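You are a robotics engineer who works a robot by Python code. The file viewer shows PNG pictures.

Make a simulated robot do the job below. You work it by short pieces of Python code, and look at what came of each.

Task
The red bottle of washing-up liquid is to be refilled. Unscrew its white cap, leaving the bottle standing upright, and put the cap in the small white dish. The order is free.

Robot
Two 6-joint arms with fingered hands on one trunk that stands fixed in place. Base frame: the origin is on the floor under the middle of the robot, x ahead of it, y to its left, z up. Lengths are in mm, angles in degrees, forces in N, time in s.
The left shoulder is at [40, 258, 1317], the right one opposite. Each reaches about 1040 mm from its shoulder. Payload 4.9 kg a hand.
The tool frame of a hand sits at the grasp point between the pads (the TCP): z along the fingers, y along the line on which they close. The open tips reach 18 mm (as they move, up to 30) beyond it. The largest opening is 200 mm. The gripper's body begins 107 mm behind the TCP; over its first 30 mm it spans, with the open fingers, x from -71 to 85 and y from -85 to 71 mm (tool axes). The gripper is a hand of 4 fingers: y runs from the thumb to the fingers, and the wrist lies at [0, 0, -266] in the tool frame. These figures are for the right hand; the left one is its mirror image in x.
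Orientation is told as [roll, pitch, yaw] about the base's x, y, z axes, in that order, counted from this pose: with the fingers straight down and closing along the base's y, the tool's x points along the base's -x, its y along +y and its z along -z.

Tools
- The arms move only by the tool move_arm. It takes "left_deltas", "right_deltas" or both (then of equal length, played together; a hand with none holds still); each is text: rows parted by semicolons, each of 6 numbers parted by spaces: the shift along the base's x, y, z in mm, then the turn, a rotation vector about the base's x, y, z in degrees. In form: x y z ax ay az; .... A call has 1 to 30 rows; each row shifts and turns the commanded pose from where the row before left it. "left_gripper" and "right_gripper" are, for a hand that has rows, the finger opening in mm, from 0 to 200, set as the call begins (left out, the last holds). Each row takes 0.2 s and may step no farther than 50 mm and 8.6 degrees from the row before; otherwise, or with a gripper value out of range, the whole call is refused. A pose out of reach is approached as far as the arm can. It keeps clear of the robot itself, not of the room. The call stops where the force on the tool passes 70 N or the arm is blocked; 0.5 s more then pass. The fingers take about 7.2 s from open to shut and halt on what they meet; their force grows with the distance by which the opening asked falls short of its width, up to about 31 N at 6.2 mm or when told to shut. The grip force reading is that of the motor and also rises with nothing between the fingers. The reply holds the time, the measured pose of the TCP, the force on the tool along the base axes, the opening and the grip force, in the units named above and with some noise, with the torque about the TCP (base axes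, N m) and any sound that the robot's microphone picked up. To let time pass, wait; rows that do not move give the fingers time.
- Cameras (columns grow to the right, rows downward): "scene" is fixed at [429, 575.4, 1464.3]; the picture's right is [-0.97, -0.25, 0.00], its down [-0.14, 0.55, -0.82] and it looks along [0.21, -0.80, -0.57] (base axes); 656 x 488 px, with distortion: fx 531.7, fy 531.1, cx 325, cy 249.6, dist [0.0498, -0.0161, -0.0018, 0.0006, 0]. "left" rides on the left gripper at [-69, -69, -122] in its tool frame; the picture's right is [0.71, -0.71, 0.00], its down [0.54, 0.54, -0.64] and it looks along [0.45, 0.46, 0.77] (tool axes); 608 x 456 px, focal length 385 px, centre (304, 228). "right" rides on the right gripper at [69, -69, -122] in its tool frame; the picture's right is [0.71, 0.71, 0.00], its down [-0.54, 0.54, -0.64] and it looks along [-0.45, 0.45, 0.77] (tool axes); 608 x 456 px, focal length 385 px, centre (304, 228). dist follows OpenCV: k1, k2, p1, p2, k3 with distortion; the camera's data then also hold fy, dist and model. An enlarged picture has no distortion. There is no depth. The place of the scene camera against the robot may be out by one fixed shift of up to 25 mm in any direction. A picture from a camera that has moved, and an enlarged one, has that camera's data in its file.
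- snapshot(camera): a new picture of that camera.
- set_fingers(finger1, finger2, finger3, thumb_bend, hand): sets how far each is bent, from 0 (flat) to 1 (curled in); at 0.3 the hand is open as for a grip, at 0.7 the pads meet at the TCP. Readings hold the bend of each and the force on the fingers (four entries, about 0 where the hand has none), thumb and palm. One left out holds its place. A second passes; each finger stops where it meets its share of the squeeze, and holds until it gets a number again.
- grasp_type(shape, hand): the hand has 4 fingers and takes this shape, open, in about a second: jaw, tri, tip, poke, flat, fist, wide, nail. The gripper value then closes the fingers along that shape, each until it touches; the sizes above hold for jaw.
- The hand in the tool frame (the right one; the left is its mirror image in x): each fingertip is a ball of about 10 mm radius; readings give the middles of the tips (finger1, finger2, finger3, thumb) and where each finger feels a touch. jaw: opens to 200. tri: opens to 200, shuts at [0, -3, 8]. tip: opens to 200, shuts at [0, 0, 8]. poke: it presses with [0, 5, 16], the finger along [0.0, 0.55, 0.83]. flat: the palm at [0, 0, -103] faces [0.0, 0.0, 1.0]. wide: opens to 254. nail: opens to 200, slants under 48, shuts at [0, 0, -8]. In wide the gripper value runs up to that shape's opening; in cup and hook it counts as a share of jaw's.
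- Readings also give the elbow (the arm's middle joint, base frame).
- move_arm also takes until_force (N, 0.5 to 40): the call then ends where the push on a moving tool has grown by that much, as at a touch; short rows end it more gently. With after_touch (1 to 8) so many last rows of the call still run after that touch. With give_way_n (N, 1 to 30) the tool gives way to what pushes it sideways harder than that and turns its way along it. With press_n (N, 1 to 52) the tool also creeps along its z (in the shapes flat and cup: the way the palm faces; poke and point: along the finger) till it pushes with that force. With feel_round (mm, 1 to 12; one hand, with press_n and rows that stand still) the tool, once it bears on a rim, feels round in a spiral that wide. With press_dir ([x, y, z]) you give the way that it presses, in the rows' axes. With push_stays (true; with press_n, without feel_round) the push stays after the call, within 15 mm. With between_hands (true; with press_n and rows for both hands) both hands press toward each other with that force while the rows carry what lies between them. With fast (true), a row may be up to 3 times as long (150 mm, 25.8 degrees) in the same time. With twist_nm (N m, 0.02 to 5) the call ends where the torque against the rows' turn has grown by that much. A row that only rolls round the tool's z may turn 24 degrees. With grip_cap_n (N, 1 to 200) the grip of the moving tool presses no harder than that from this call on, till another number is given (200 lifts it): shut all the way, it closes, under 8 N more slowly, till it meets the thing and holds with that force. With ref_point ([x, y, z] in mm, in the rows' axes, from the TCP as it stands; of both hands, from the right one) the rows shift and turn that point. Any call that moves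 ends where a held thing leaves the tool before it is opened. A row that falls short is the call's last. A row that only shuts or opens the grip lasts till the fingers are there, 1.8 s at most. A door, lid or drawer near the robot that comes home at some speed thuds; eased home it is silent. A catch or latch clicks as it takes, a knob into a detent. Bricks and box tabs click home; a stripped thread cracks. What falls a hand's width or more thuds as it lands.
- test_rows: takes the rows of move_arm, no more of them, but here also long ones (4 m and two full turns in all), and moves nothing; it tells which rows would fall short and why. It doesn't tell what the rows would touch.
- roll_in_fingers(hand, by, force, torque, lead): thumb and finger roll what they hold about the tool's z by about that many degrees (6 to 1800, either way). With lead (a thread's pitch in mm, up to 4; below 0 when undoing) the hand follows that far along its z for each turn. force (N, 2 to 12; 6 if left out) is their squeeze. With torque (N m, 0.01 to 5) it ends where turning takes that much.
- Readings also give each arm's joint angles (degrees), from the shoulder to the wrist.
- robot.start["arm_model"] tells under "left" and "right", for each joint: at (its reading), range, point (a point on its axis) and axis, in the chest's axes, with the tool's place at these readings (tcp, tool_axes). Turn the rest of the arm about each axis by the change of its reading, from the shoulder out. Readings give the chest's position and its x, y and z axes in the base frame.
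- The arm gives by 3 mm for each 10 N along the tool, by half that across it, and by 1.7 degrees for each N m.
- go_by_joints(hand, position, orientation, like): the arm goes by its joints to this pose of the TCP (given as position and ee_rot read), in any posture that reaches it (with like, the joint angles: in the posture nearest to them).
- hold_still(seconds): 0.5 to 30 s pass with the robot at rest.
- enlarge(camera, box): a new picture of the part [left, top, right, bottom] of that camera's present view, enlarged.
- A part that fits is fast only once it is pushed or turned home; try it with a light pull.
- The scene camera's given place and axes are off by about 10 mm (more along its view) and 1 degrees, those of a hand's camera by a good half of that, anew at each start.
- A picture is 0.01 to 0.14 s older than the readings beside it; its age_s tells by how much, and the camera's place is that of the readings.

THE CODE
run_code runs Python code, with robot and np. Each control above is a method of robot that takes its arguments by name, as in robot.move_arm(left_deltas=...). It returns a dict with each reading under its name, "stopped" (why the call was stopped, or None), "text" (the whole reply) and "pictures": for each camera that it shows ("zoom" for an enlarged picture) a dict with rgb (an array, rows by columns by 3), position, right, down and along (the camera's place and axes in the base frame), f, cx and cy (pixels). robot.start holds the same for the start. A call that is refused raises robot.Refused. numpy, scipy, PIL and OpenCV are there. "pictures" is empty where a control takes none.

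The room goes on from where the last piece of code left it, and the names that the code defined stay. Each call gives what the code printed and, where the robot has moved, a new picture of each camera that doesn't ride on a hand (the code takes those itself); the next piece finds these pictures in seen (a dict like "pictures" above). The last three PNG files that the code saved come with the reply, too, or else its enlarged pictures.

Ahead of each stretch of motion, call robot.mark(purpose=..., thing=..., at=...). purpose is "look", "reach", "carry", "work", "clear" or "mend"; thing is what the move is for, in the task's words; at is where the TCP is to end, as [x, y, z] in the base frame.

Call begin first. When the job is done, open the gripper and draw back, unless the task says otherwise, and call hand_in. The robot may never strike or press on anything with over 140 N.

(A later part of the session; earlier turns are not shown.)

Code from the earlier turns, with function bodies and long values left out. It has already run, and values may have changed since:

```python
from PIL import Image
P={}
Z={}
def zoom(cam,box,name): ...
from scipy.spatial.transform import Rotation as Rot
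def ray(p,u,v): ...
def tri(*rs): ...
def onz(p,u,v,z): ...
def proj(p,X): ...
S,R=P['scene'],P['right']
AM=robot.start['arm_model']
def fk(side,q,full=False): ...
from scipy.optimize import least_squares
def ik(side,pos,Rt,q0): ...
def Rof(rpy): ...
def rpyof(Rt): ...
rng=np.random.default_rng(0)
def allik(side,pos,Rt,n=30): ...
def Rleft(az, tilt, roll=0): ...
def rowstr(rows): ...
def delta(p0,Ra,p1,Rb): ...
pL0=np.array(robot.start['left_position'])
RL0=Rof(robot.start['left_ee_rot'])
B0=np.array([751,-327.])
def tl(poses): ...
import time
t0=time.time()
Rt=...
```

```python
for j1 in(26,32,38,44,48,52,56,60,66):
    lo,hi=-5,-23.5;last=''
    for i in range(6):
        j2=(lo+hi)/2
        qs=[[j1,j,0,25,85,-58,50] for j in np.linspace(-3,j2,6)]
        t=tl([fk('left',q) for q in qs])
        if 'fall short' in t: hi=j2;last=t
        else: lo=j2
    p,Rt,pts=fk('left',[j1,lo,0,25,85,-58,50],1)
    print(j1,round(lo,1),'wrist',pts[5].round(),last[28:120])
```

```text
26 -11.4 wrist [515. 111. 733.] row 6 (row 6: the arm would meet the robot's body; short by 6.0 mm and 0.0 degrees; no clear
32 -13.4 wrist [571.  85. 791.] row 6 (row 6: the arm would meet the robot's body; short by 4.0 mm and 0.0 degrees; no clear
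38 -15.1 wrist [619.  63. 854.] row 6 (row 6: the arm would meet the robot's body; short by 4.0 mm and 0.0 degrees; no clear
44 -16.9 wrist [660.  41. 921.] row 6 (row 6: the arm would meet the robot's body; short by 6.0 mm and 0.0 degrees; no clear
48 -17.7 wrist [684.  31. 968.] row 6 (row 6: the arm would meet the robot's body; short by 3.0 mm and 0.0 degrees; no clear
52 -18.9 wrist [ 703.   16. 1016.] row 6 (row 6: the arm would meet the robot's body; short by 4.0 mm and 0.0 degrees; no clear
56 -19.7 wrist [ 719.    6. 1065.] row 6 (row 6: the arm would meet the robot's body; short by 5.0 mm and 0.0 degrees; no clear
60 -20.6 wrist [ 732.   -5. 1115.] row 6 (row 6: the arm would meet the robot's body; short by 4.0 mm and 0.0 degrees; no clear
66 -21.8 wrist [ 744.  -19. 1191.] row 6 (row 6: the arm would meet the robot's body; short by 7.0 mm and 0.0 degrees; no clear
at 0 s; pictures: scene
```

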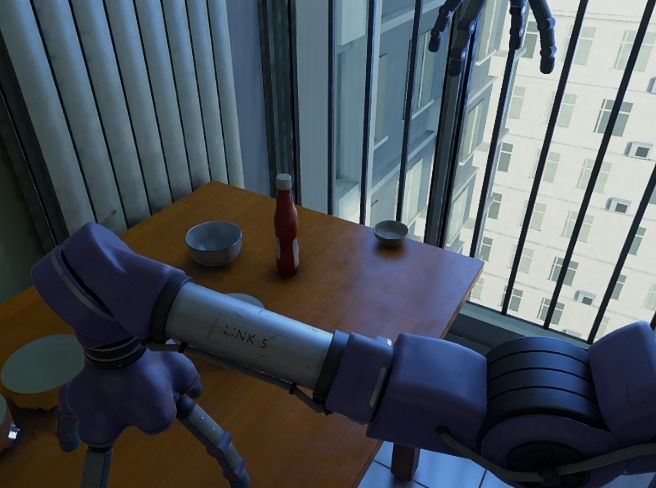

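```python
lim=lambda j1: np.interp(j1,[20,26,32,38,44,48,52,56,60,66],[-9.5,-11.4,-13.4,-15.1,-16.9,-17.7,-18.9,-19.7,-20.6,-21.8])
ITEM=np.array([776,-81,811,66.])
def hand_spheres(pos,Rt,op,side='left'):
    S_=[];r=op/2+10; zt=-90+np.sqrt(110**2-(r-60)**2)
    for d in([1,0],[0,1],[-1,0],[0,-1]):
        d=np.array(d)
        for t in np.linspace(0,1,9):
            S_.append((np.r_[d*(58+(r-58)*t+7*np.sin(np.pi*t)),-95+(zt+95)*t],14 if t<.9 else 10))
        for z in(-110,-130,-150): S_.append((np.r_[d*50,z],22))
    for z in(-140,-170): S_.append((np.array([0,0,z]),55))
    S_.append((np.array([0,0,-215]),45));S_.append((np.array([0,0,-266]),85))
    return [(pos+Rt@c,rr) for c,rr in S_]
def clr_item(sph,it=None):
    it=ITEM if it is None else it
    return min(np.hypot(max(np.linalg.norm(c[:2]-it[:2])-it[3],0),max(c[2]-it[2],0))-r for c,r in sph)
for x in(705,715,725,735):
    print(x,[ik('right',np.array([x,-238,z]),Rof([0,0,-27.5]),[50,0,0,60,60,-140,-10]) for z in(990,1020)])
for x in(718,728):
 for y in(-230,-242):
  for az in(-74,-78,-82):
   for tilt in(14,18,22):
    Rt=Rleft(az,tilt);pos=np.array([x,y,855])-17*Rt[:,2]
    q,e=ik('left',pos,Rt,[45,-15,0,25,90,-60,45])
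    if e<.5 and q[1]-lim(q[0])>0.3: print(x,y,az,tilt,q,'marg',round(q[1]-lim(q[0]),1),'clr',round(clr_item(hand_spheres(pos,Rt,120))))
print('others',[onz(R,u/2,v/2,811) for u,v in[(805,672),(870,730),(975,755),(1060,785)]],onz(S,95/2,728/2,811))
print('window base',onz(R,60/2,200/2,0),onz(S,1095/2,655/2,80),onz(S,930/2,660/2,0),'radiator',onz(R,280/2,295/2,100))
```

```text
705 [(array([  48.4,   -2.1,    0. ,   69.9,   72.7, -164. ,   12.6]), 3.4), (array([  51.1,   -2.2,    0. ,   68.3,   72.7, -164. ,   12.7]), 19.3)]
715 [(array([  50. ,   -2.1,    0. ,   67.3,   70.1, -161.1,   10. ]), 0.0), (array([  52.7,   -2.1,    0. ,   66.2,   72.8, -164. ,   12.8]), 11.5)]
725 [(array([  51.7,   -2. ,    0. ,   64.2,   65.9, -156.4,    5.8]), 0.0), (array([  54. ,   -2. ,    0. ,   64.2,   73. , -164. ,   12.8]), 3.4)]
735 [(array([  53.5,   -1.9,    0. ,   60.9,   62.4, -152.1,    2.2]), 0.0), (array([  55.6,   -1.9,    0. ,   61.6,   69.8, -160.5,    9.6]), 0.0)]
718 -242 -82 22 [ 51.6 -18.4   0.   17.3  82.5 -69.3  54.1] marg 0.4 clr 13
others [array([959.5, -53.1, 811. ]), array([1045.9,   79.5,  811. ]), array([1058.3,  238.7,  811. ]), array([1091.2,  394.7,  811. ])] [1025.3   93.   811. ]
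window base [ 1101.4 -1250.6     0. ] [    1.5 -1082.1    80. ] [  290.4 -1078.6     0. ] radiator [1111.5 -846.2  100. ]
at 0 s; pictures: none, as the robot has not moved
```

```python
res=[]
for j4 in(16,20,25,32):
  for j1 in np.arange(34,60,2.):
    j2=lim(j1)+1.0
    W=fk('left',[j1,j2,0,j4,85,-58,50],1)[2][5]
    for zc in(855,):
      tilt=np.degrees(np.arcsin((W[2]-zc)/283)); h=283*np.cos(np.radians(tilt))
      if not 8<tilt<30: continue
      for x in(732,):
        az=-np.degrees(np.arccos((x-W[0])/h)); y=W[1]+h*np.sin(np.radians(az))
        Rt=Rleft(az,tilt);pos=np.array([x,y,zc])-17*Rt[:,2]
        print(j4,j1,round(j2,1),'W',W.round(),'B',x,round(y),'az',round(az),'tilt',round(tilt),'clr',round(clr_item(hand_spheres(pos,Rt,120))))
```

```text
16 48.0 -16.7 W [659.  38. 909.] B 732 -229 az -75 tilt 11 clr -5
16 50.0 -17.3 W [671.  31. 933.] B 732 -234 az -77 tilt 16 clr 2
16 52.0 -17.9 W [682.  23. 956.] B 732 -236 az -79 tilt 21 clr 7
16 54.0 -18.3 W [693.  18. 980.] B 732 -233 az -81 tilt 26 clr 10
20 46.0 -16.3 W [659.  45. 911.] B 732 -222 az -75 tilt 11 clr -8
20 48.0 -16.7 W [672.  40. 934.] B 732 -225 az -77 tilt 16 clr -3
20 50.0 -17.3 W [683.  33. 957.] B 732 -227 az -79 tilt 21 clr 3
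20 52.0 -17.9 W [694.  25. 982.] B 732 -225 az -81 tilt 27 clr 7
25 42.0 -15.3 W [650.  61. 896.] B 732 -207 az -73 tilt 8 clr -14
25 44.0 -15.9 W [663.  53. 919.] B 732 -214 az -75 tilt 13 clr -8
25 46.0 -16.3 W [675.  48. 942.] B 732 -215 az -78 tilt 18 clr -5
25 48.0 -16.7 W [687.  43. 965.] B 732 -213 az -80 tilt 23 clr -1
25 50.0 -17.3 W [697.  36. 989.] B 732 -211 az -82 tilt 28 clr 1
32 40.0 -14.7 W [658.  73. 916.] B 732 -193 az -74 tilt 13 clr -14
32 42.0 -15.3 W [670.  66. 940.] B 732 -197 az -77 tilt 17 clr -11
32 44.0 -15.9 W [682.  59. 963.] B 732 -198 az -79 tilt 23 clr -7
32 46.0 -16.3 W [693.  54. 987.] B 732 -193 az -81 tilt 28 clr -7
at 0 s; pictures: none, as the robot has not moved
```

```python
from scipy.spatial.transform import Slerp
for j4 in(17,20):
  for j1 in np.arange(48,57,1.):
    j2=lim(j1)+1.0
    W=fk('left',[j1,j2,0,j4,85,-58,50],1)[2][5]; zc=868;x=730
    tilt=np.degrees(np.arcsin((W[2]-zc)/283)); h=283*np.cos(np.radians(tilt))
    az=-np.degrees(np.arccos((x-W[0])/h)); y=W[1]+h*np.sin(np.radians(az))
    Rt=Rleft(az,tilt);pos=np.array([x,y,zc])-17*Rt[:,2]
    print(j4,j1,round(j2,1),'W',W.round(),'B',x,round(y),'az',round(az,1),'tilt',round(tilt,1),'clr',round(clr_item(hand_spheres(pos,Rt,120))))
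for roll in(90,-90):
    Rt=Rleft(-80,18,roll);pos=np.array([730,-238,868])-17*Rt[:,2]
    print(roll,'cam',(pos+Rt@[-69,-69,-122]).round(),ik('left',pos,Rt,[50,-17,0,20,85,-65,50-roll]))
qR0=np.array(robot.start['right_joint angles'])
qR1,e=ik('right',np.array([782,-335,1150.]),Rof([0,0,173.5]),[70,6,0,40,70,-150,150]);print(qR1,e)
for t in np.linspace(0,1,11):
    p,Rt,pts=fk('right',qR0+(qR1-qR0)*t,1);print(p.round(),Rt[:,2].round(2))
print(onz(Z['zr_b'],468/2,313/2,840)-onz(Z['zr_b'],727/2,321/2,840))
```

```text
17 48.0 -16.7 W [662.  39. 915.] B 730 -232 az -75.9 tilt 9.6 clr 7
17 49.0 -17.0 W [668.  35. 927.] B 730 -235 az -77.1 tilt 12.0 clr 10
17 50.0 -17.3 W [674.  31. 939.] B 730 -237 az -78.2 tilt 14.5 clr 13
17 51.0 -17.6 W [680.  27. 951.] B 730 -239 az -79.2 tilt 17.0 clr 16
17 52.0 -17.9 W [685.  24. 963.] B 730 -239 az -80.3 tilt 19.5 clr 19
17 53.0 -18.1 W [690.  21. 974.] B 730 -238 az -81.3 tilt 22.1 clr 21
17 54.0 -18.3 W [695.  18. 986.] B 730 -236 az -82.3 tilt 24.7 clr 23
17 55.0 -18.5 W [700.  16. 998.] B 730 -234 az -83.2 tilt 27.4 clr 23
17 56.0 -18.7 W [ 705.   13. 1010.] B 730 -230 az -84.2 tilt 30.2 clr 24
20 48.0 -16.7 W [672.  40. 934.] B 730 -229 az -77.9 tilt 13.4 clr 9
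20 49.0 -17.0 W [678.  36. 945.] B 730 -231 az -79.0 tilt 15.9 clr 12
20 50.0 -17.3 W [683.  33. 957.] B 730 -232 az -80.0 tilt 18.4 clr 14
20 51.0 -17.6 W [689.  29. 969.] B 730 -232 az -81.0 tilt 21.0 clr 17
20 52.0 -17.9 W [694.  25. 982.] B 730 -232 az -81.9 tilt 23.7 clr 20
20 53.0 -18.1 W [699.  23. 994.] B 730 -229 az -82.9 tilt 26.3 clr 20
20 54.0 -18.3 W [ 704.   20. 1006.] B 730 -226 az -83.9 tilt 29.1 clr 21
20 55.0 -18.5 W [ 708.   18. 1018.] B 730 -222 az -84.8 tilt 31.9 clr 21
20 56.0 -18.7 W [ 713.   15. 1030.] B 730 -217 az -85.7 tilt 34.9 clr 20
90 cam [ 611. -125.  911.] (array([ 53.4, -17.5,   0. ,  13.4,  89.2, -67.8, -41. ]), 0.0)
-90 cam [803. -91. 911.] (array([ 53.1, -17.5,   0. ,  13.9,  89. , -67.9, 139.3]), 0.0)
[  78.5    6.2    0.    36.7   67.2 -154.7  156.8] 0.0
[ 406. -461. 1200.] [-0.  0. -1.]
[ 520. -417. 1254.] [ 0.37  0.37 -0.85]
[ 616. -397. 1376.] [ 0.66  0.64 -0.39]
[ 675. -451. 1522.] [0.79 0.58 0.2 ]
[ 705. -581. 1611.] [0.77 0.19 0.61]
[ 737. -725. 1588.] [ 0.73 -0.33  0.6 ]
[ 785. -798. 1464.] [ 0.71 -0.67  0.21]
[ 834. -754. 1308.] [ 0.69 -0.65 -0.33]
[ 851. -617. 1192.] [ 0.55 -0.37 -0.75]
[ 825. -458. 1144.] [ 0.28 -0.09 -0.96]
[ 782. -335. 1150.] [-0.  0. -1.]
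[ 16.5 -61.4   0. ]
at 0 s; pictures: none, as the robot has not moved
```

```python
def show(r,side=None):
    print('stopped:',r['stopped'])
    for l in r['text'].split('\n'):
        if l.startswith('chest') or 'elbow' in l or 'shape' in l: continue
        if side and (l.startswith('left_' if side=='right' else 'right_')): continue
        print(l)
robot.mark(purpose='reach',thing='white cap',at=[782,-335,1150])
try:
    r=robot.go_by_joints(hand='right',position=[782,-335,1150],orientation=[0,0,173.5],like=[float(x) for x in qR1]); show(r,'right')
    P['r1']=robot.snapshot(camera='right')['pictures']['right']
    Image.fromarray(P['r1']['rgb']).resize((1216,912),Image.LANCZOS).save('r1.png')
except robot.Refused as e: print('refused',e)
```

```text
stopped: None
time_s: 12.8
right_position: [782.8, -336.0, 1150.7]
right_ee_rot: [-0.1, 0.1, 173.3]
right_force: [-0.4, -0.7, -0.1]
right_torque: [0.02, -0.01, 0.01]
right_opening: 199.8
right_gripper_force: 0.2
right_bend: [0.3, 0.3, 0.3, 0.3]
right_finger forces: [0.1, 0.1, 0.0, 0.1, 0.0, 0.0]
right_fingertips: [[108.9, 0.3, 7.7], [0.3, 108.7, 8.2], [-108.6, 0.8, 7.7], [-0.5, -109.8, 8.4]]
right_joint angles: [78.4, 6.3, 0.0, 37.0, 67.5, -154.9, 157.2]
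at 13 s; pictures: scene, r1.png
```

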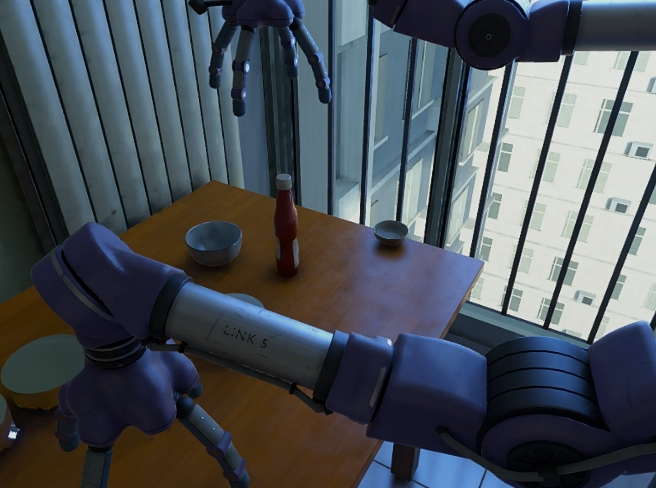

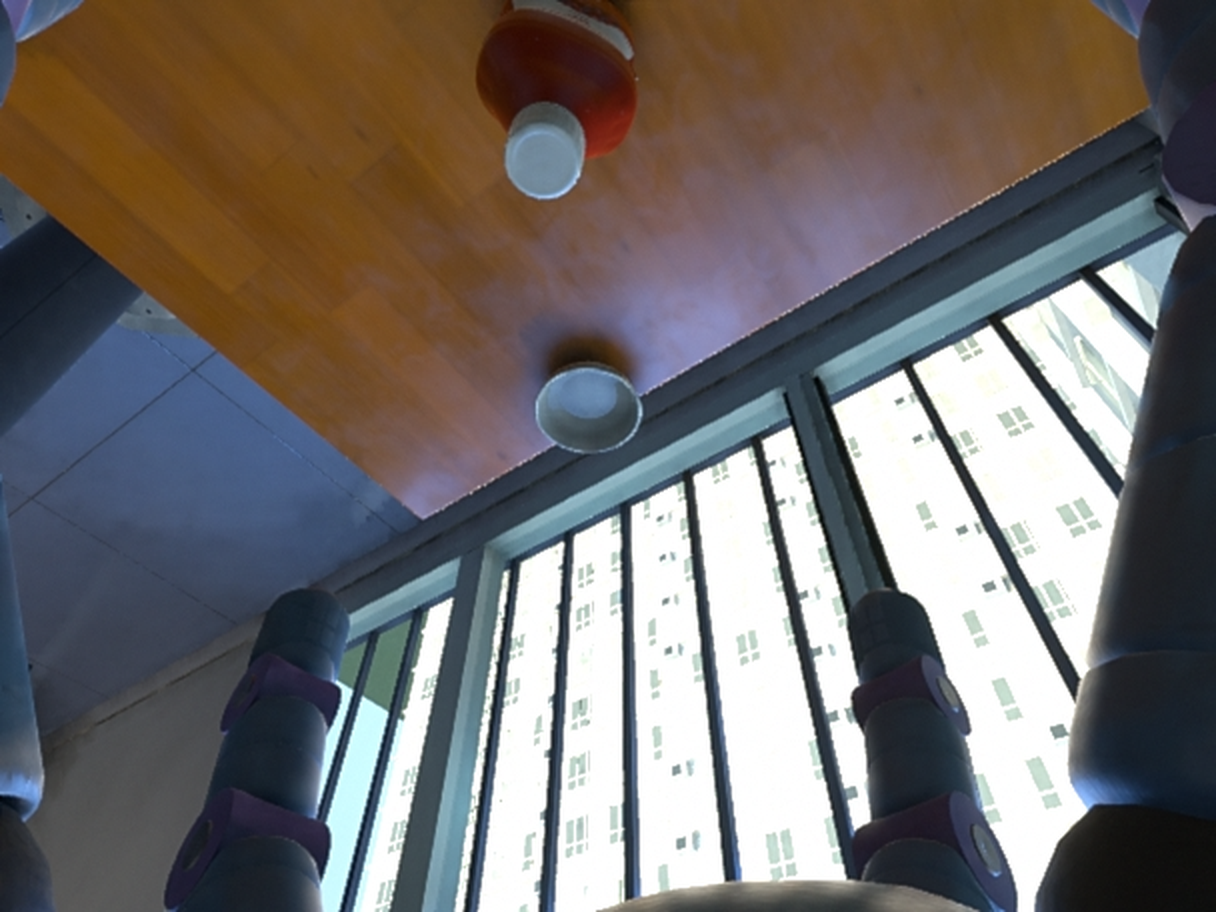

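```python
rR1=r
zoom('right',[222,5,342,105],'zr1_c');
zoom('right',[244,165,345,241],'zr1_d');
zoom('scene',[195,25,345,125],'zs1_f');
tips1=np.array(r['right_position'])+np.array(r['right_fingertips'])@Rof(r['right_ee_rot']).T
print(proj(Z['zs1_f'],tips1).round(1)); print(proj(P['r1'],tips1).round(1)*2)
```

```text
zr1_c (456, 608, 3) {'position': array([ 857.1, -275.6, 1273. ]), 'right': array([ 6.201e-01, -7.845e-01, -6.000e-04]), 'down': array([-0.6014, -0.4759,  0.6418]), 'along': array([-0.5037, -0.3976, -0.7669]), 'f': 1755.8, 'cx': 404.3, 'cy': 1016.9, 'age_s': 0.028}
zr1_d (456, 608, 3) {'position': array([ 857.1, -275.6, 1273. ]), 'right': array([ 6.201e-01, -7.845e-01, -6.000e-04]), 'down': array([-0.6014, -0.4759,  0.6418]), 'along': array([-0.5037, -0.3976, -0.7669]), 'f': 2310.2, 'cx': 361.0, 'cy': 378.0, 'age_s': 0.028}
zs1_f (489, 656, 3) {'position': array([ 429. ,  575.4, 1464.3]), 'right': array([-0.967 , -0.2548,  0.    ]), 'down': array([-0.1445,  0.5481, -0.8238]), 'along': array([ 0.2099, -0.7966, -0.5668]), 'f': 2338.8, 'cx': 568.3, 'cy': 1006.0, 'age_s': 0.03}
[[ 81.9 294.5]
 [413.8 254. ]
 [547.2 357. ]
 [178.8 413.6]]
[[1150.2  -17.8]
 [ 894.4  632.6]
 [ 334.6  635.4]
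 [  81.2  -23.4]]
at 13 s; pictures: zr1_c.png, zr1_d.png, zs1_f.png
```

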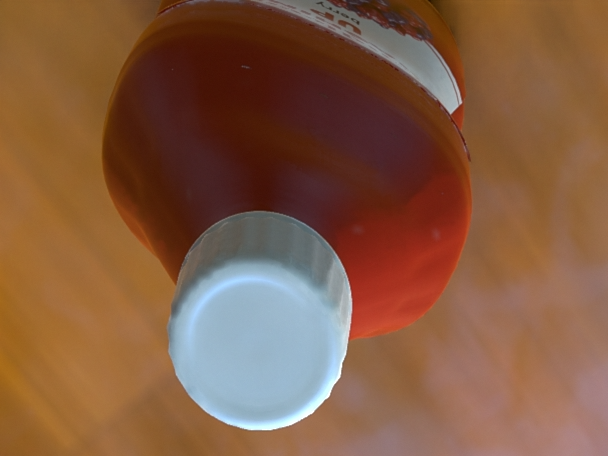

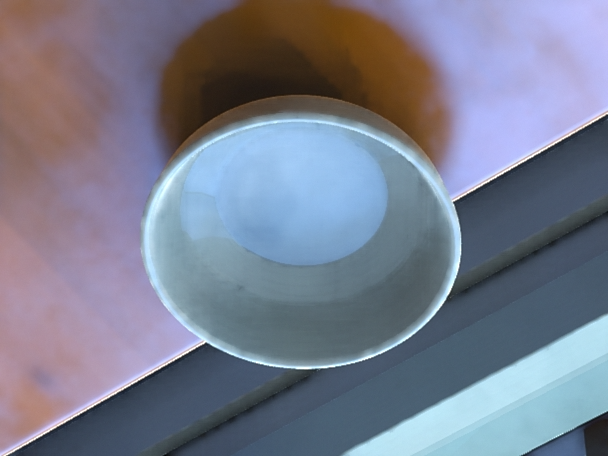

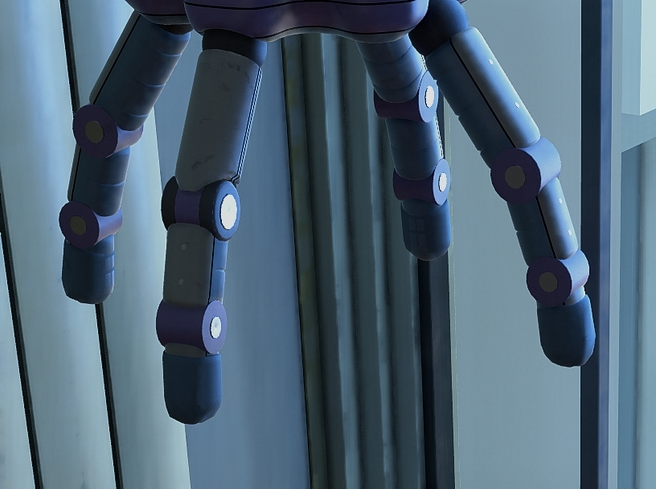

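```python
zoom('right',[100,275,201,351],'zr1_f1');
zoom('right',[395,275,496,351],'zr1_f2');
zoom('scene',[430,225,540,305],'zs1_c');
print(proj(Z['zr1_f1'],tips1).round(1),proj(Z['zr1_f2'],tips1).round(1))
```

```text
zr1_f1 (456, 608, 3) {'position': array([ 857.1, -275.6, 1273. ]), 'right': array([ 6.201e-01, -7.845e-01, -6.000e-04]), 'down': array([-0.6014, -0.4759,  0.6418]), 'along': array([-0.5037, -0.3976, -0.7669]), 'f': 2310.2, 'cx': 1225.0, 'cy': -282.0, 'age_s': 0.028}
zr1_f2 (456, 608, 3) {'position': array([ 857.1, -275.6, 1273. ]), 'right': array([ 6.201e-01, -7.845e-01, -6.000e-04]), 'down': array([-0.6014, -0.4759,  0.6418]), 'along': array([-0.5037, -0.3976, -0.7669]), 'f': 2310.2, 'cx': -545.0, 'cy': -282.0, 'age_s': 0.028}
zs1_c (489, 656, 3) {'position': array([ 429. ,  575.4, 1464.3]), 'right': array([-0.967 , -0.2548,  0.    ]), 'down': array([-0.1445,  0.5481, -0.8238]), 'along': array([ 0.2099, -0.7966, -0.5668]), 'f': 3215.4, 'cx': -633.5, 'cy': 151.1, 'age_s': 0.03}
[[ 2851.5 -1703.7]
 [ 2084.4   248.1]
 [  405.    256.1]
 [ -355.4 -1720.1]] [[ 1081.5 -1703.7]
 [  314.4   248.1]
 [-1365.    256.1]
 [-2125.4 -1720.1]]
at 13 s; pictures: zr1_f1.png, zr1_f2.png, zs1_c.png
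```

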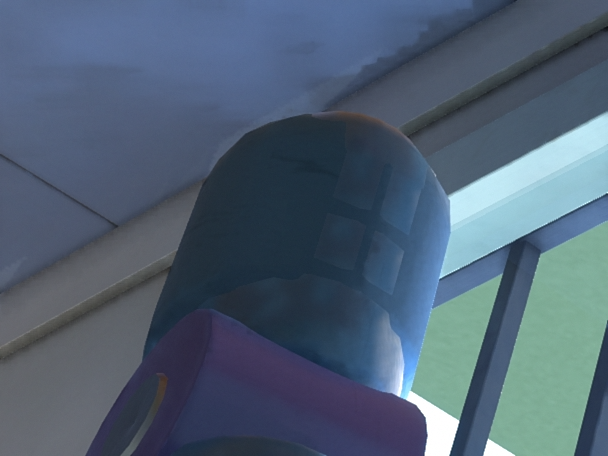

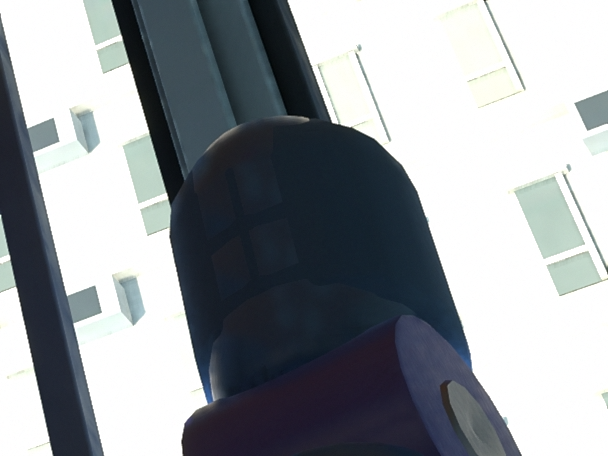

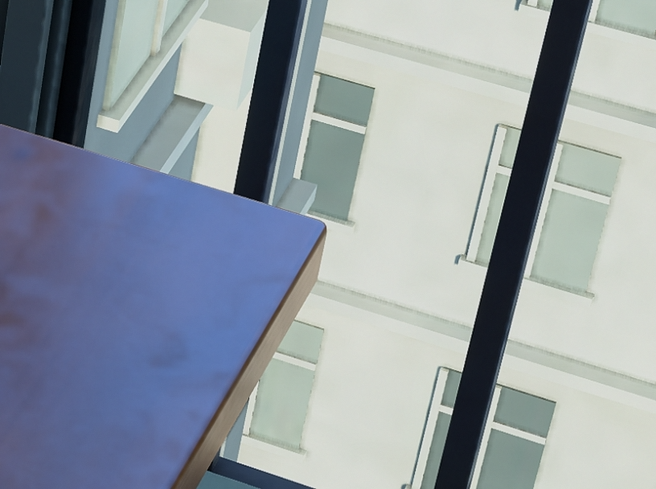

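```python
def adj(p,e):
    A=np.stack([p['right'],p['down'],p['along']],1)
    q=dict(p); q['position']=np.array(p['position'])+A@e[:3]
    A2=A@Rot.from_rotvec(np.radians(e[3:])).as_matrix()
    q['right'],q['down'],q['along']=A2.T
    return q
obs=[('cap','s',Z['zs_b1'],631/2,140/2),('cap','r',Z['zr_b'],607/2,808/2),('cap','r',Z['zr1_c'],255,350),
('dish','s',Z['zs_d'],302,206),('dish','r',Z['zr_d'],308.5,239.5),('dish','r',Z['zr1_d'],301.5,243),
('dbot','r',Z['zr_d'],318,215),('dbot','r',Z['zr1_d'],302,195),
('c1','s',S,425/2,361/2),('c1','r',R,242/2,590/2),('c2','s',Z['zs1_c'],328,222),('c2','r',P['r1'],422/2,520/2),
('bowl','s',S,427/2,472/2),('bowl','r',Z['zr_b'],205,336)]
def tipobs(r,side,i,cam,p,u,v): return (np.array(r[side+'_position']),Rof(r[side+'_ee_rot']),np.array(r[side+'_fingertips'][i]),cam,p,u,v)
tob=[tipobs(rR1,'right',2,'r',Z['zr1_f1'],322,236),tipobs(rR1,'right',1,'r',Z['zr1_f2'],297,242)]
tob+=[tipobs(rR1,'right',i,'s',Z['zs1_f'],*uv) for i,uv in enumerate([(87,279),(426,238),(568,340),(192,396)])]
t0_=np.array(robot.start['right_position'])+np.array(robot.start['right_fingertips'])@Rof(robot.start['right_ee_rot']).T
pr=proj(S,t0_)*2; print(pr.round())
for uv in[(866,93),(909,138),(1031,88),(1094,133)]:
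    i=np.argmin(np.linalg.norm(pr-uv,axis=1)); tob.append(tipobs(robot.start,'right',i,'s',S,uv[0]/2,uv[1]/2))
def bundle():
    names=sorted({o[0] for o in obs})
    X0=[tri(*[ray(o[2],o[3],o[4]) for o in obs if o[0]==n])[0] for n in names]
    def f(x,pr=False):
        E={'s':x[:6],'r':x[6:12],'l':x[12:18]};out=[x[:3]/12,x[3:6]/1,x[6:9]/4,x[9:12]/.5,x[12:15]/4,x[15:18]/.5,x[18:20]/3]
        for n,c,p,u,v in obs:
            X=x[20+3*names.index(n):][:3];o,d=ray(adj(p,E[c]),u,v);e=np.cross(X-o,d);out.append(e/(.6+np.linalg.norm(X-o)*.0015))
            if pr:print(n,c,np.linalg.norm(e).round(1),end='; ')
        for pos,Rt,t,c,p,u,v in tob:
            t=t+np.r_[t[:2]/np.linalg.norm(t[:2])*x[18],x[19]];X=pos+Rt@t
            o,d=ray(adj(p,E[c]),u,v);e=np.cross(X-o,d);out.append(e/(.6+np.linalg.norm(X-o)*.0015))
            if pr:print('tip',c,np.linalg.norm(e).round(1),end='; ')
        out.append([x[20+3*names.index('c1')+2]-x[20+3*names.index('c2')+2]])
        return np.concatenate(out)
    s=least_squares(f,np.r_[np.zeros(20),np.ravel(X0)]);x=s.x;f(x,True)
    sd=np.sqrt(np.diag(np.linalg.inv(s.jac.T@s.jac)))
    print('\nerr',x[:20].round(1))
    PT={n:x[20+3*i:][:3] for i,n in enumerate(names)}
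    for i,n in enumerate(names):print(n,PT[n].round(1),sd[20+3*i:][:3].round(1))
    return {'s':x[:6],'r':x[6:12],'l':x[12:18]},PT
E,PT=bundle()
for z in (800,805,810,815,820):
    a=adj(Z['zr_o'],E['r']);c=onz(a,214,136,z); e=onz(a,296,128,z); rr=np.linalg.norm(c-e)
    th=np.linspace(0,6.28,60); uv=proj(adj(Z['zs_o'],E['s']),c+np.stack([rr*np.cos(th),rr*np.sin(th),0*th],1))
    print(z,c,rr.round(),uv[:,0].max().round(),uv[:,1].min().round(),'seen 591 52')
```

```text
[[1083.  146.]
 [ 903.  151.]
 [ 864.  102.]
 [1023.   99.]]
cap s 0.1; cap r 0.9; cap r 0.5; dish s 2.2; dish r 0.9; dish r 0.2; dbot r 0.1; dbot r 0.1; c1 s 1.2; c1 r 0.3; c2 s 1.6; c2 r 0.9; bowl s 0.8; bowl r 0.5; tip r 0.8; tip r 0.4; tip s 0.7; tip s 1.2; tip s 1.1; tip s 0.9; tip s 1.1; tip s 1.8; tip s 1.7; tip s 1.3; 
err [-9.8  8.   1.8  0.1  0.2  0.3  5.2  2.8  3.4 -0.3 -0.4 -0.3  0.  -0.
  0.  -0.   0.   0.   2.6 -1. ]
bowl [ 929.  -322.9  808.6] [3.  2.4 4.4]
c1 [1102.8 -683.7  748.1] [4.3 3.5 4.9]
c2 [ 332.8 -463.3  748.2] [2.7 2.4 4.8]
cap [ 757.9 -324.9  976.6] [1.2 1.2 3.2]
dbot [ 553.4 -496.   756.1] [1.3 1.3 4.9]
dish [ 552.6 -496.8  776.6] [1.2 1.3 4.3]
800 [793.2 -68.6 800. ] 66.0 587.0 70.0 seen 591 52
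805 [788.7 -72.6 805. ] 66.0 592.0 63.0 seen 591 52
810 [784.1 -76.6 810. ] 65.0 598.0 57.0 seen 591 52
815 [779.5 -80.6 815. ] 64.0 604.0 51.0 seen 591 52
820 [774.9 -84.6 820. ] 64.0 610.0 45.0 seen 591 52
at 13 s; pictures: none, as the robot has not moved
```

```python
a=adj(Z['zs1_f'],E['s']);Rr=Rof(rR1['right_ee_rot']);pr_=np.array(rR1['right_position'])
for uv in[(435,15),(528,168),(558,278),(568,340),(107,133),(91,222),(87,279)]:
    o,d=ray(a,*uv);o=Rr.T@(o-pr_);d=Rr.T@d;print((o-d*o[1]/d[1]).round())
ITEM=np.array([782,-78,811,66.])
def hand_spheres(pos,Rt,op):
    S_=[];r=op/2+10; zt=-90+np.sqrt(110**2-(r-60)**2); k=(110-r)/100
    J=np.array([[52,-105],[94-42*k,-52+16*np.sin(k*np.pi/2)],[109-80*k,zt-25+5*k],[r,zt]])
    for d in([1,0],[0,1],[-1,0],[0,-1]):
        d=np.array(d)
        for i in range(3):
            for t in(0,.33,.66):
                j=J[i]+(J[i+1]-J[i])*t;S_.append((np.r_[d*j[0],j[1]],15 if t==0 else 12))
        S_.append((np.r_[d*r,zt],11))
        for z in(-115,-135): S_.append((np.r_[d*50,z],22))
    for z in(-140,-170): S_.append((np.array([0,0,z]),55))
    S_.append((np.array([0,0,-215]),45));S_.append((np.array([0,0,-266]),85));S_.append((np.array([-69,-69,-122]),25))
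    return [(pos+Rt@c,rr) for c,rr in S_]
for x,y,zc,az,tilt in[(730,-237,868,-80.3,19.5),(728,-237,868,-81.3,21),(728,-238,870,-81.3,21),(728,-237,870,-82,22.5)]:
    Rt=Rleft(az,tilt,-90);pos=np.array([x,y,zc])-18*Rt[:,2];q,e=ik('left',pos,Rt,[50,-17,0,20,85,-65,140])
    print(x,y,zc,az,tilt,q,e,round(q[1]-lim(q[0]),1),[round(clr_item(hand_spheres(pos,Rt,o))) for o in(120,110,80)])
```

```text
[ -58.    0. -112.]
[-95.  -0. -59.]
[-108.    0.  -17.]
[-112.    0.    7.]
[ 93.   0. -55.]
[106.   0. -17.]
[111.   0.   7.]
730 -237 868 -80.3 19.5 [ 51.  -17.7   0.   18.9  85.2 -69.2 143.8] 0.0 0.9 [13, 14, 20]
728 -237 868 -81.3 21 [ 51.4 -17.9   0.   19.2  83.3 -70.2 145.6] 0.0 0.8 [15, 16, 21]
728 -238 870 -81.3 21 [ 51.  -18.    0.   20.2  82.9 -70.4 146.3] 0.0 0.6 [17, 18, 24]
728 -237 870 -82 22.5 [ 51.9 -18.1   0.   19.6  81.3 -71.  147.5] 0.0 0.8 [18, 20, 25]
at 13 s; pictures: none, as the robot has not moved
```

```python
B1=np.array([728,-237.]); RLh=Rleft(-81.3,21,-90); pLh=np.r_[B1,870]-18*RLh[:,2]; print(pLh,rpyof(RLh))
def ease(t): return t*t*(3-2*t)
def rows_from(poses,p,Ra):
    rows=[]
    for p1,Rb in poses: rows.append(delta(p,Ra,p1,Rb));p,Ra=p1,Rb
    return np.array(rows)
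N=26
W0=pL0-266*RL0[:,2];W1=pLh-266*RLh[:,2];sl=Slerp([0,1],Rot.from_matrix([RL0,RLh]))
posesL=[];q=np.array(robot.start['left_joint angles'])
for i in range(1,N+1):
    s=ease(i/N);Rt=sl(s).as_matrix();W=W0+(W1-W0)*s+np.array([8,0,45])*np.sin(np.pi*s)
    p=W+266*Rt[:,2];posesL.append((p,Rt));q,e=ik('left',p,Rt,q);op=max(116,200-27*.2*(i-1));sp=hand_spheres(p,Rt,op)
    print(i,p.round(),q,e,round(q[1]-lim(q[0]),1),round(clr_item(sp)),round(clr_item(sp,np.array([965,-50,811,66]))))
rowsL=rows_from(posesL,pL0,RL0)
pR=np.array([782,-335,1150.]);RR=Rof([0,0,173.5]);pR2=np.array([758,-325,1030.])
posesR=[(pR+(pR2-pR)*ease(i/N),RR) for i in range(1,N+1)];rowsR=rows_from(posesR,pR,RR)
print(np.linalg.norm(rowsL[:,:3],axis=1).max(),np.linalg.norm(rowsL[:,3:],axis=1).max())
print(robot.test_rows(left_deltas=rowstr(rowsL),right_deltas=rowstr(rowsR))['text'])
```

```text
[ 725.45814546 -220.3889062   876.45062309] [-61.50398161  41.31063098  28.41605217]
1 [735. 256. 892.] [  48.6   -0.     0.    55.2   48.  -130.9  137.9] 0.0 17.9 168 236
2 [734. 249. 892.] [  48.5   -0.3    0.    55.3   48.9 -131.3  139.1] 0.0 17.5 164 234
3 [731. 238. 891.] [  48.4   -0.7    0.    55.4   50.5 -131.9  141.1] 0.0 17.1 157 229
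4 [728. 223. 891.] [  48.3   -1.3    0.    55.4   52.4 -132.6  143.6] 0.0 16.5 147 223
5 [725. 205. 890.] [  48.1   -2.     0.    55.5   54.7 -133.2  146.6] 0.0 15.7 135 216
6 [721. 184. 890.] [  47.8   -2.8    0.    55.6   57.2 -133.5  149.8] 0.0 14.9 122 209
7 [718. 160. 890.] [  47.6   -3.8    0.    55.5   59.7 -133.5  153.1] 0.0 13.8 110 200
8 [714. 134. 890.] [  47.3   -4.8    0.    55.4   62.1 -132.9  156.4] 0.0 12.8 98 185
9 [711. 106. 891.] [  47.    -5.9    0.    55.2   64.2 -131.6  159.3] 0.0 11.6 91 170
10 [708.  77. 892.] [  46.7   -7.     0.    54.9   65.9 -129.6  161.8] 0.0 10.4 88 156
11 [706.  48. 893.] [  46.3   -8.2    0.    54.4   67.2 -126.9  163.8] 0.0 9.2 77 144
12 [704.  18. 893.] [  45.9   -9.3    0.    53.6   68.2 -123.4  165.2] 0.0 8.0 53 135
13 [704. -12. 893.] [  45.5  -10.5    0.    52.7   68.9 -119.4  166.1] 0.0 6.7 36 130
14 [704. -40. 893.] [  45.1  -11.6    0.    51.5   69.3 -114.8  166.4] 0.0 5.5 32 126
15 [704. -67. 893.] [  44.7  -12.6    0.    50.    69.7 -110.   166.2] 0.0 4.4 29 124
16 [706. -93. 891.] [  44.4  -13.6    0.    48.1   70.1 -104.9  165.5] 0.0 3.4 27 125
17 [ 707. -116.  890.] [ 44.3 -14.5   0.   46.   70.7 -99.8 164.4] 0.0 2.5 24 127
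18 [ 710. -138.  888.] [ 44.4 -15.3   0.   43.5  71.4 -94.8 162.9] 0.0 1.7 20 130
19 [ 712. -157.  886.] [ 44.7 -16.    0.   40.7  72.4 -90.  161. ] 0.0 1.0 17 132
20 [ 715. -174.  884.] [ 45.2 -16.5   0.   37.6  73.8 -85.5 158.9] 0.0 0.6 17 133
21 [ 718. -188.  882.] [ 45.9 -17.    0.   34.3  75.4 -81.5 156.5] 0.0 0.3 16 135
22 [ 720. -199.  880.] [ 46.9 -17.4   0.   30.8  77.2 -77.9 154. ] 0.0 0.1 20 133
23 [ 722. -208.  878.] [ 48.1 -17.6   0.   27.4  79.1 -75.  151.5] 0.0 0.1 21 128
24 [ 724. -215.  877.] [ 49.3 -17.8   0.   24.2  80.9 -72.7 149.1] 0.0 0.3 18 125
25 [ 725. -219.  877.] [ 50.3 -17.9   0.   21.7  82.3 -71.2 147.3] 0.0 0.5 17 124
26 [ 725. -220.  876.] [ 50.8 -17.9   0.   20.7  82.8 -70.6 146.6] 0.0 0.6 17 123
29.761367029358922 4.909089358421201
every row is in reach
left fingertips at the last pose, as now bent (base frame): [[800.0, -188.0, 802.0], [646.0, -212.0, 802.0], [654.0, -267.0, 947.0], [808.0, -244.0, 947.0]]
right fingertips at the last pose, as now bent (base frame): [[867.0, -337.0, 1022.0], [746.0, -433.0, 1022.0], [650.0, -313.0, 1022.0], [771.0, -216.0, 1022.0]]
at 13 s; pictures: scene
```

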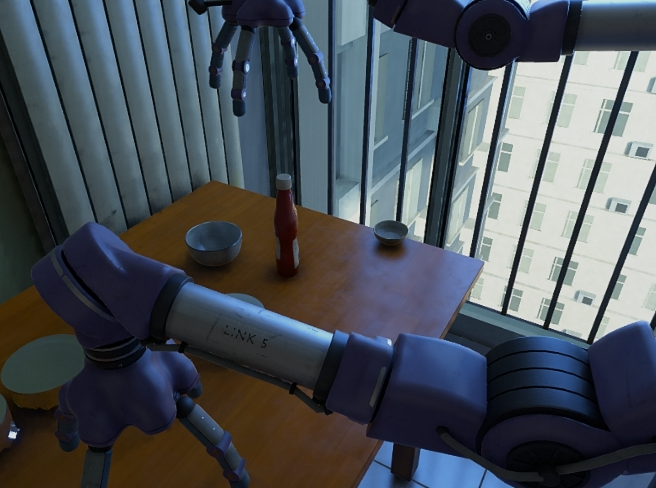

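```python
posesL=[];cl=[]
for i in range(1,N+1):
    s=ease(i/N);Rt=sl(s).as_matrix();W=W0+(W1-W0)*s+np.array([10,0,68])*np.sin(np.pi*s)
    p=W+266*Rt[:,2];posesL.append((p,Rt));cl.append(round(clr_item(hand_spheres(p,Rt,max(116,200-24*.2*(i-1))))))
rowsL=rows_from(posesL,pL0,RL0);print(cl)
t=robot.test_rows(left_deltas=rowstr(rowsL),right_deltas=rowstr(rowsR))['text'];print(t.split('\n')[0])
def snap(cam,name):
    P[name]=robot.snapshot(camera=cam)['pictures'][cam];a=P[name]['rgb']
    Image.fromarray(a).resize((a.shape[1]*2,a.shape[0]*2),Image.LANCZOS).save(name+'.png');return P[name]
if 'every row' in t and min(cl)>12:
    robot.mark(purpose='reach',thing='red bottle (left hand) and its white cap (right hand)',at=[725,-220,876])
    r=robot.move_arm(left_deltas=rowstr(rowsL),right_deltas=rowstr(rowsR),left_gripper=116,right_gripper=64);show(r)
    r2=r;snap('left','l2');snap('right','r2')
```

```text
[168, 164, 157, 149, 138, 127, 118, 111, 107, 108, 91, 72, 58, 53, 50, 45, 40, 35, 29, 26, 22, 23, 23, 19, 18, 17]
every row is in reach
stopped: None
time_s: 18.2
left_position: [725.1, -220.2, 876.6]
left_ee_rot: [-60.9, 41.2, 28.5]
left_force: [-0.7, 0.6, 0.9]
left_torque: [0.02, -0.02, -0.02]
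left_opening: 115.8
left_gripper_force: 0.0
left_bend: [0.47, 0.47, 0.47, 0.47]
left_finger forces: [0.1, 0.1, 0.0, 0.1, 0.1, 0.0]
left_fingertips: [[-66.8, -0.4, 7.6], [-0.4, 67.9, 8.5], [66.7, 0.1, 7.6], [-0.2, -68.2, 8.3]]
left_joint angles: [51.1, -18.0, 0.0, 20.5, 82.3, -70.9, 147.1]
right_position: [758.0, -323.4, 1030.7]
right_ee_rot: [-0.1, 0.1, 173.3]
right_force: [0.0, 0.2, -0.5]
right_torque: [0.02, 0.0, 0.01]
right_opening: 63.4
right_gripper_force: 0.0
right_bend: [0.57, 0.57, 0.57, 0.58]
right_finger forces: [0.1, 0.1, 0.0, 0.0, 0.1, 0.1]
right_fingertips: [[42.0, 0.5, 7.9], [-0.5, 41.4, 7.6], [-41.8, -0.1, 8.0], [-0.3, -42.2, 8.5]]
right_joint angles: [61.3, 6.0, 0.0, 52.2, 65.0, -149.9, 154.5]
left joints allow a turn about the tool's z of: [320.0, -20.0]
right joints allow a turn about the tool's z of: [10.0, -320.0]
at 18 s; pictures: scene, l2.png, r2.png
```

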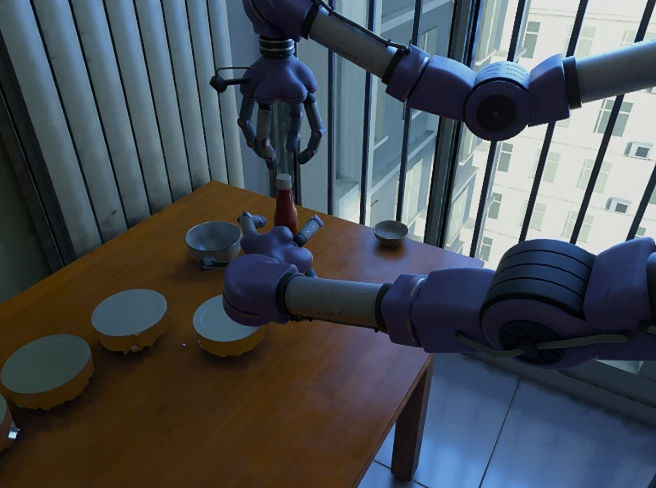

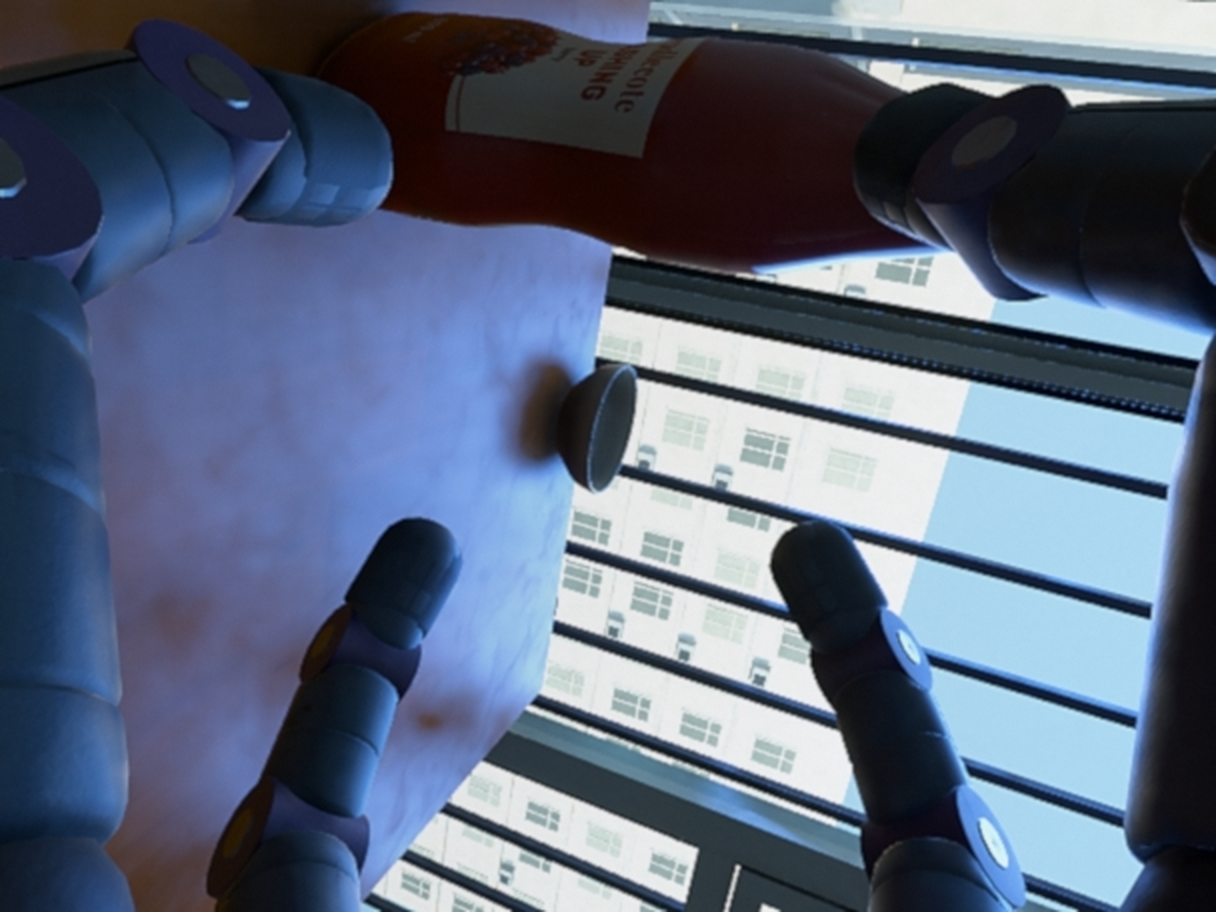

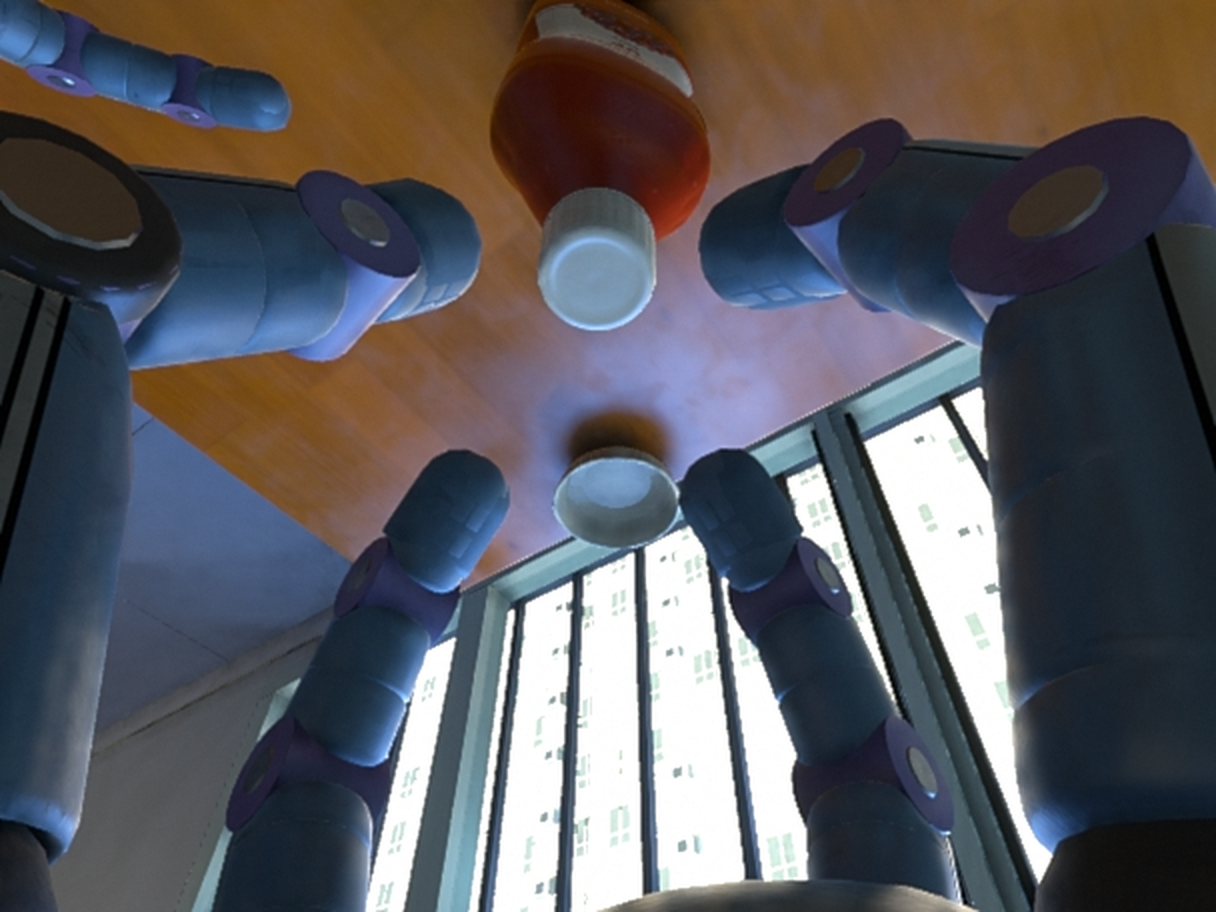

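```python
zoom('right',[180,80,420,290],'zr2_c');
zoom('scene',[245,135,330,200],'zs2_c');
zoom('left',[250,176,351,252],'zl2_d');
```

```text
zr2_c (456, 608, 3) {'position': array([ 833.8, -264.6, 1153.3]), 'right': array([ 0.6213, -0.7836, -0.001 ]), 'down': array([-0.6006, -0.477 ,  0.6416]), 'along': array([-0.5032, -0.398 , -0.767 ]), 'f': 836.1, 'cx': 312.7, 'cy': 321.4, 'age_s': 0.045}
zs2_c (489, 656, 3) {'position': array([ 429. ,  575.4, 1464.3]), 'right': array([-0.967 , -0.2548,  0.    ]), 'down': array([-0.1445,  0.5481, -0.8238]), 'along': array([ 0.2099, -0.7966, -0.5668]), 'f': 4010.0, 'cx': 610.3, 'cy': 862.2, 'age_s': 0.047}
zl2_d (456, 608, 3) {'position': array([804.3, -94.6, 921. ]), 'right': array([ 0.0532, -0.362 ,  0.9307]), 'down': array([-0.8448,  0.4807,  0.2353]), 'along': array([-0.5325, -0.7988, -0.2801]), 'f': 2310.2, 'cx': 325.0, 'cy': 312.0, 'age_s': 0.038}
at 18 s; pictures: zr2_c.png, zs2_c.png, zl2_d.png
```

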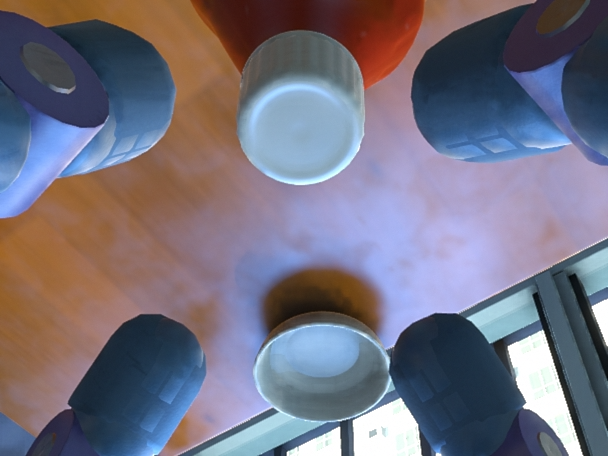

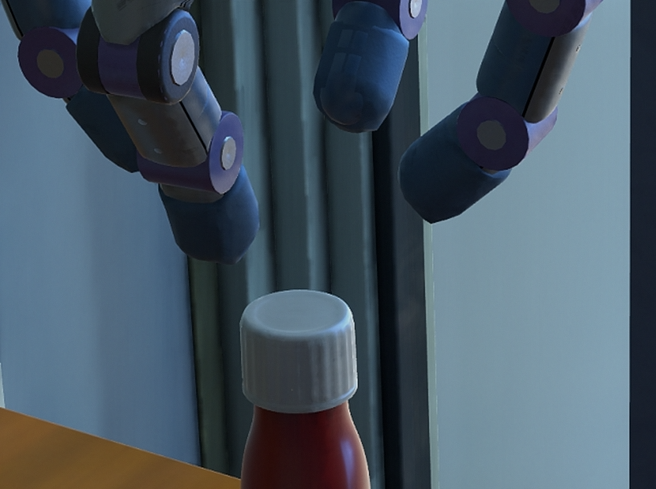

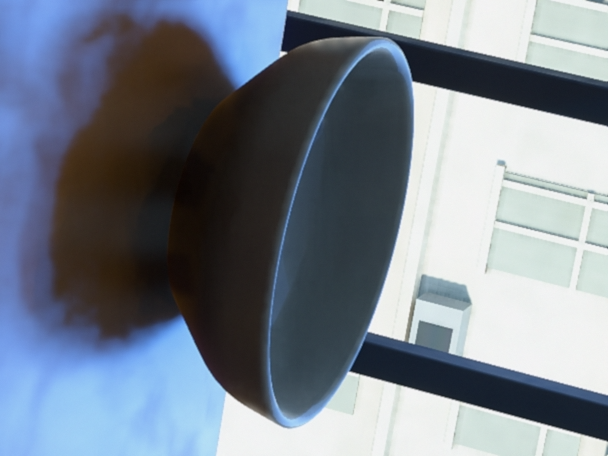

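```python
obs+=[('cap','r',Z['zr2_c'],300,132),('dish','r',Z['zr2_c'],323,374),('dish','l',Z['zl2_d'],344,234),('c2','l',P['l2'],536/2,700/2)]
tob+=[tipobs(r2,'right',0,'r',Z['zr2_c'],478,94),tipobs(r2,'right',1,'r',Z['zr2_c'],440,363),tipobs(r2,'right',2,'r',Z['zr2_c'],156,364),tipobs(r2,'right',3,'r',Z['zr2_c'],108,95),
tipobs(r2,'right',1,'s',Z['zs2_c'],354,92),tipobs(r2,'right',2,'s',Z['zs2_c'],442,178),tipobs(r2,'right',3,'s',Z['zs2_c'],216,220),
tipobs(r2,'left',1,'l',P['l2'],418/2,560/2),tipobs(r2,'left',2,'l',P['l2'],813/2,564/2)]
E,PT=bundle()
a=adj(Z['zs2_c'],E['s']);print(proj(a,[PT['cap'],PT['cap']+[-5,14.3,-22],PT['cap']+[-5,14.3,-24]]))
a=adj(Z['zl2_d'],E['l']);print('dish dia',np.linalg.norm(onz(a,392,38,PT['dish'][2])-onz(a,288,428,PT['dish'][2])))
a=adj(Z['zr1_d'],E['r']);print('flat dia',np.linalg.norm(onz(a,217,195,754)-onz(a,388,195,754)))
```

```text
cap s 0.5; cap r 0.2; cap r 0.8; dish s 0.9; dish r 2.0; dish r 0.8; dbot r 0.2; dbot r 0.2; c1 s 1.0; c1 r 0.6; c2 s 3.6; c2 r 2.9; bowl s 1.0; bowl r 0.6; cap r 0.6; dish r 0.6; dish l 2.5; c2 l 3.1; tip r 2.2; tip r 1.8; tip s 1.3; tip s 1.2; tip s 2.1; tip s 0.2; tip s 2.3; tip s 1.9; tip s 2.3; tip s 2.1; tip r 0.6; tip r 1.3; tip r 1.1; tip r 0.9; tip s 1.4; tip s 0.8; tip s 0.5; tip l 0.3; tip l 0.3; 
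err [-10.8   4.3   1.4  -0.1   0.2   0.4   3.4   3.7   4.7  -0.2  -0.2  -0.3
  -2.4   4.3   3.4   0.6  -0.1  -0.4   1.   -1. ]
bowl [ 928.9 -322.9  808.3] [2.8 2.1 3.3]
c1 [1102.8 -683.2  746.3] [3.9 2.9 3.2]
c2 [ 330.2 -461.6  746.2] [2.4 2.1 3.1]
cap [ 757.3 -324.6  976.6] [0.9 0.8 2.2]
dbot [ 553.5 -495.8  756.9] [1.3 1.2 3.6]
dish [ 553.7 -496.8  778.3] [1.  1.1 2.3]
[[298.79143638 313.19110691]
 [303.95312092 414.1136552 ]
 [304.30374361 420.80788901]]
dish dia 86.10952328285184
flat dia 46.96147357142875
at 18 s; pictures: none, as the robot has not moved
```

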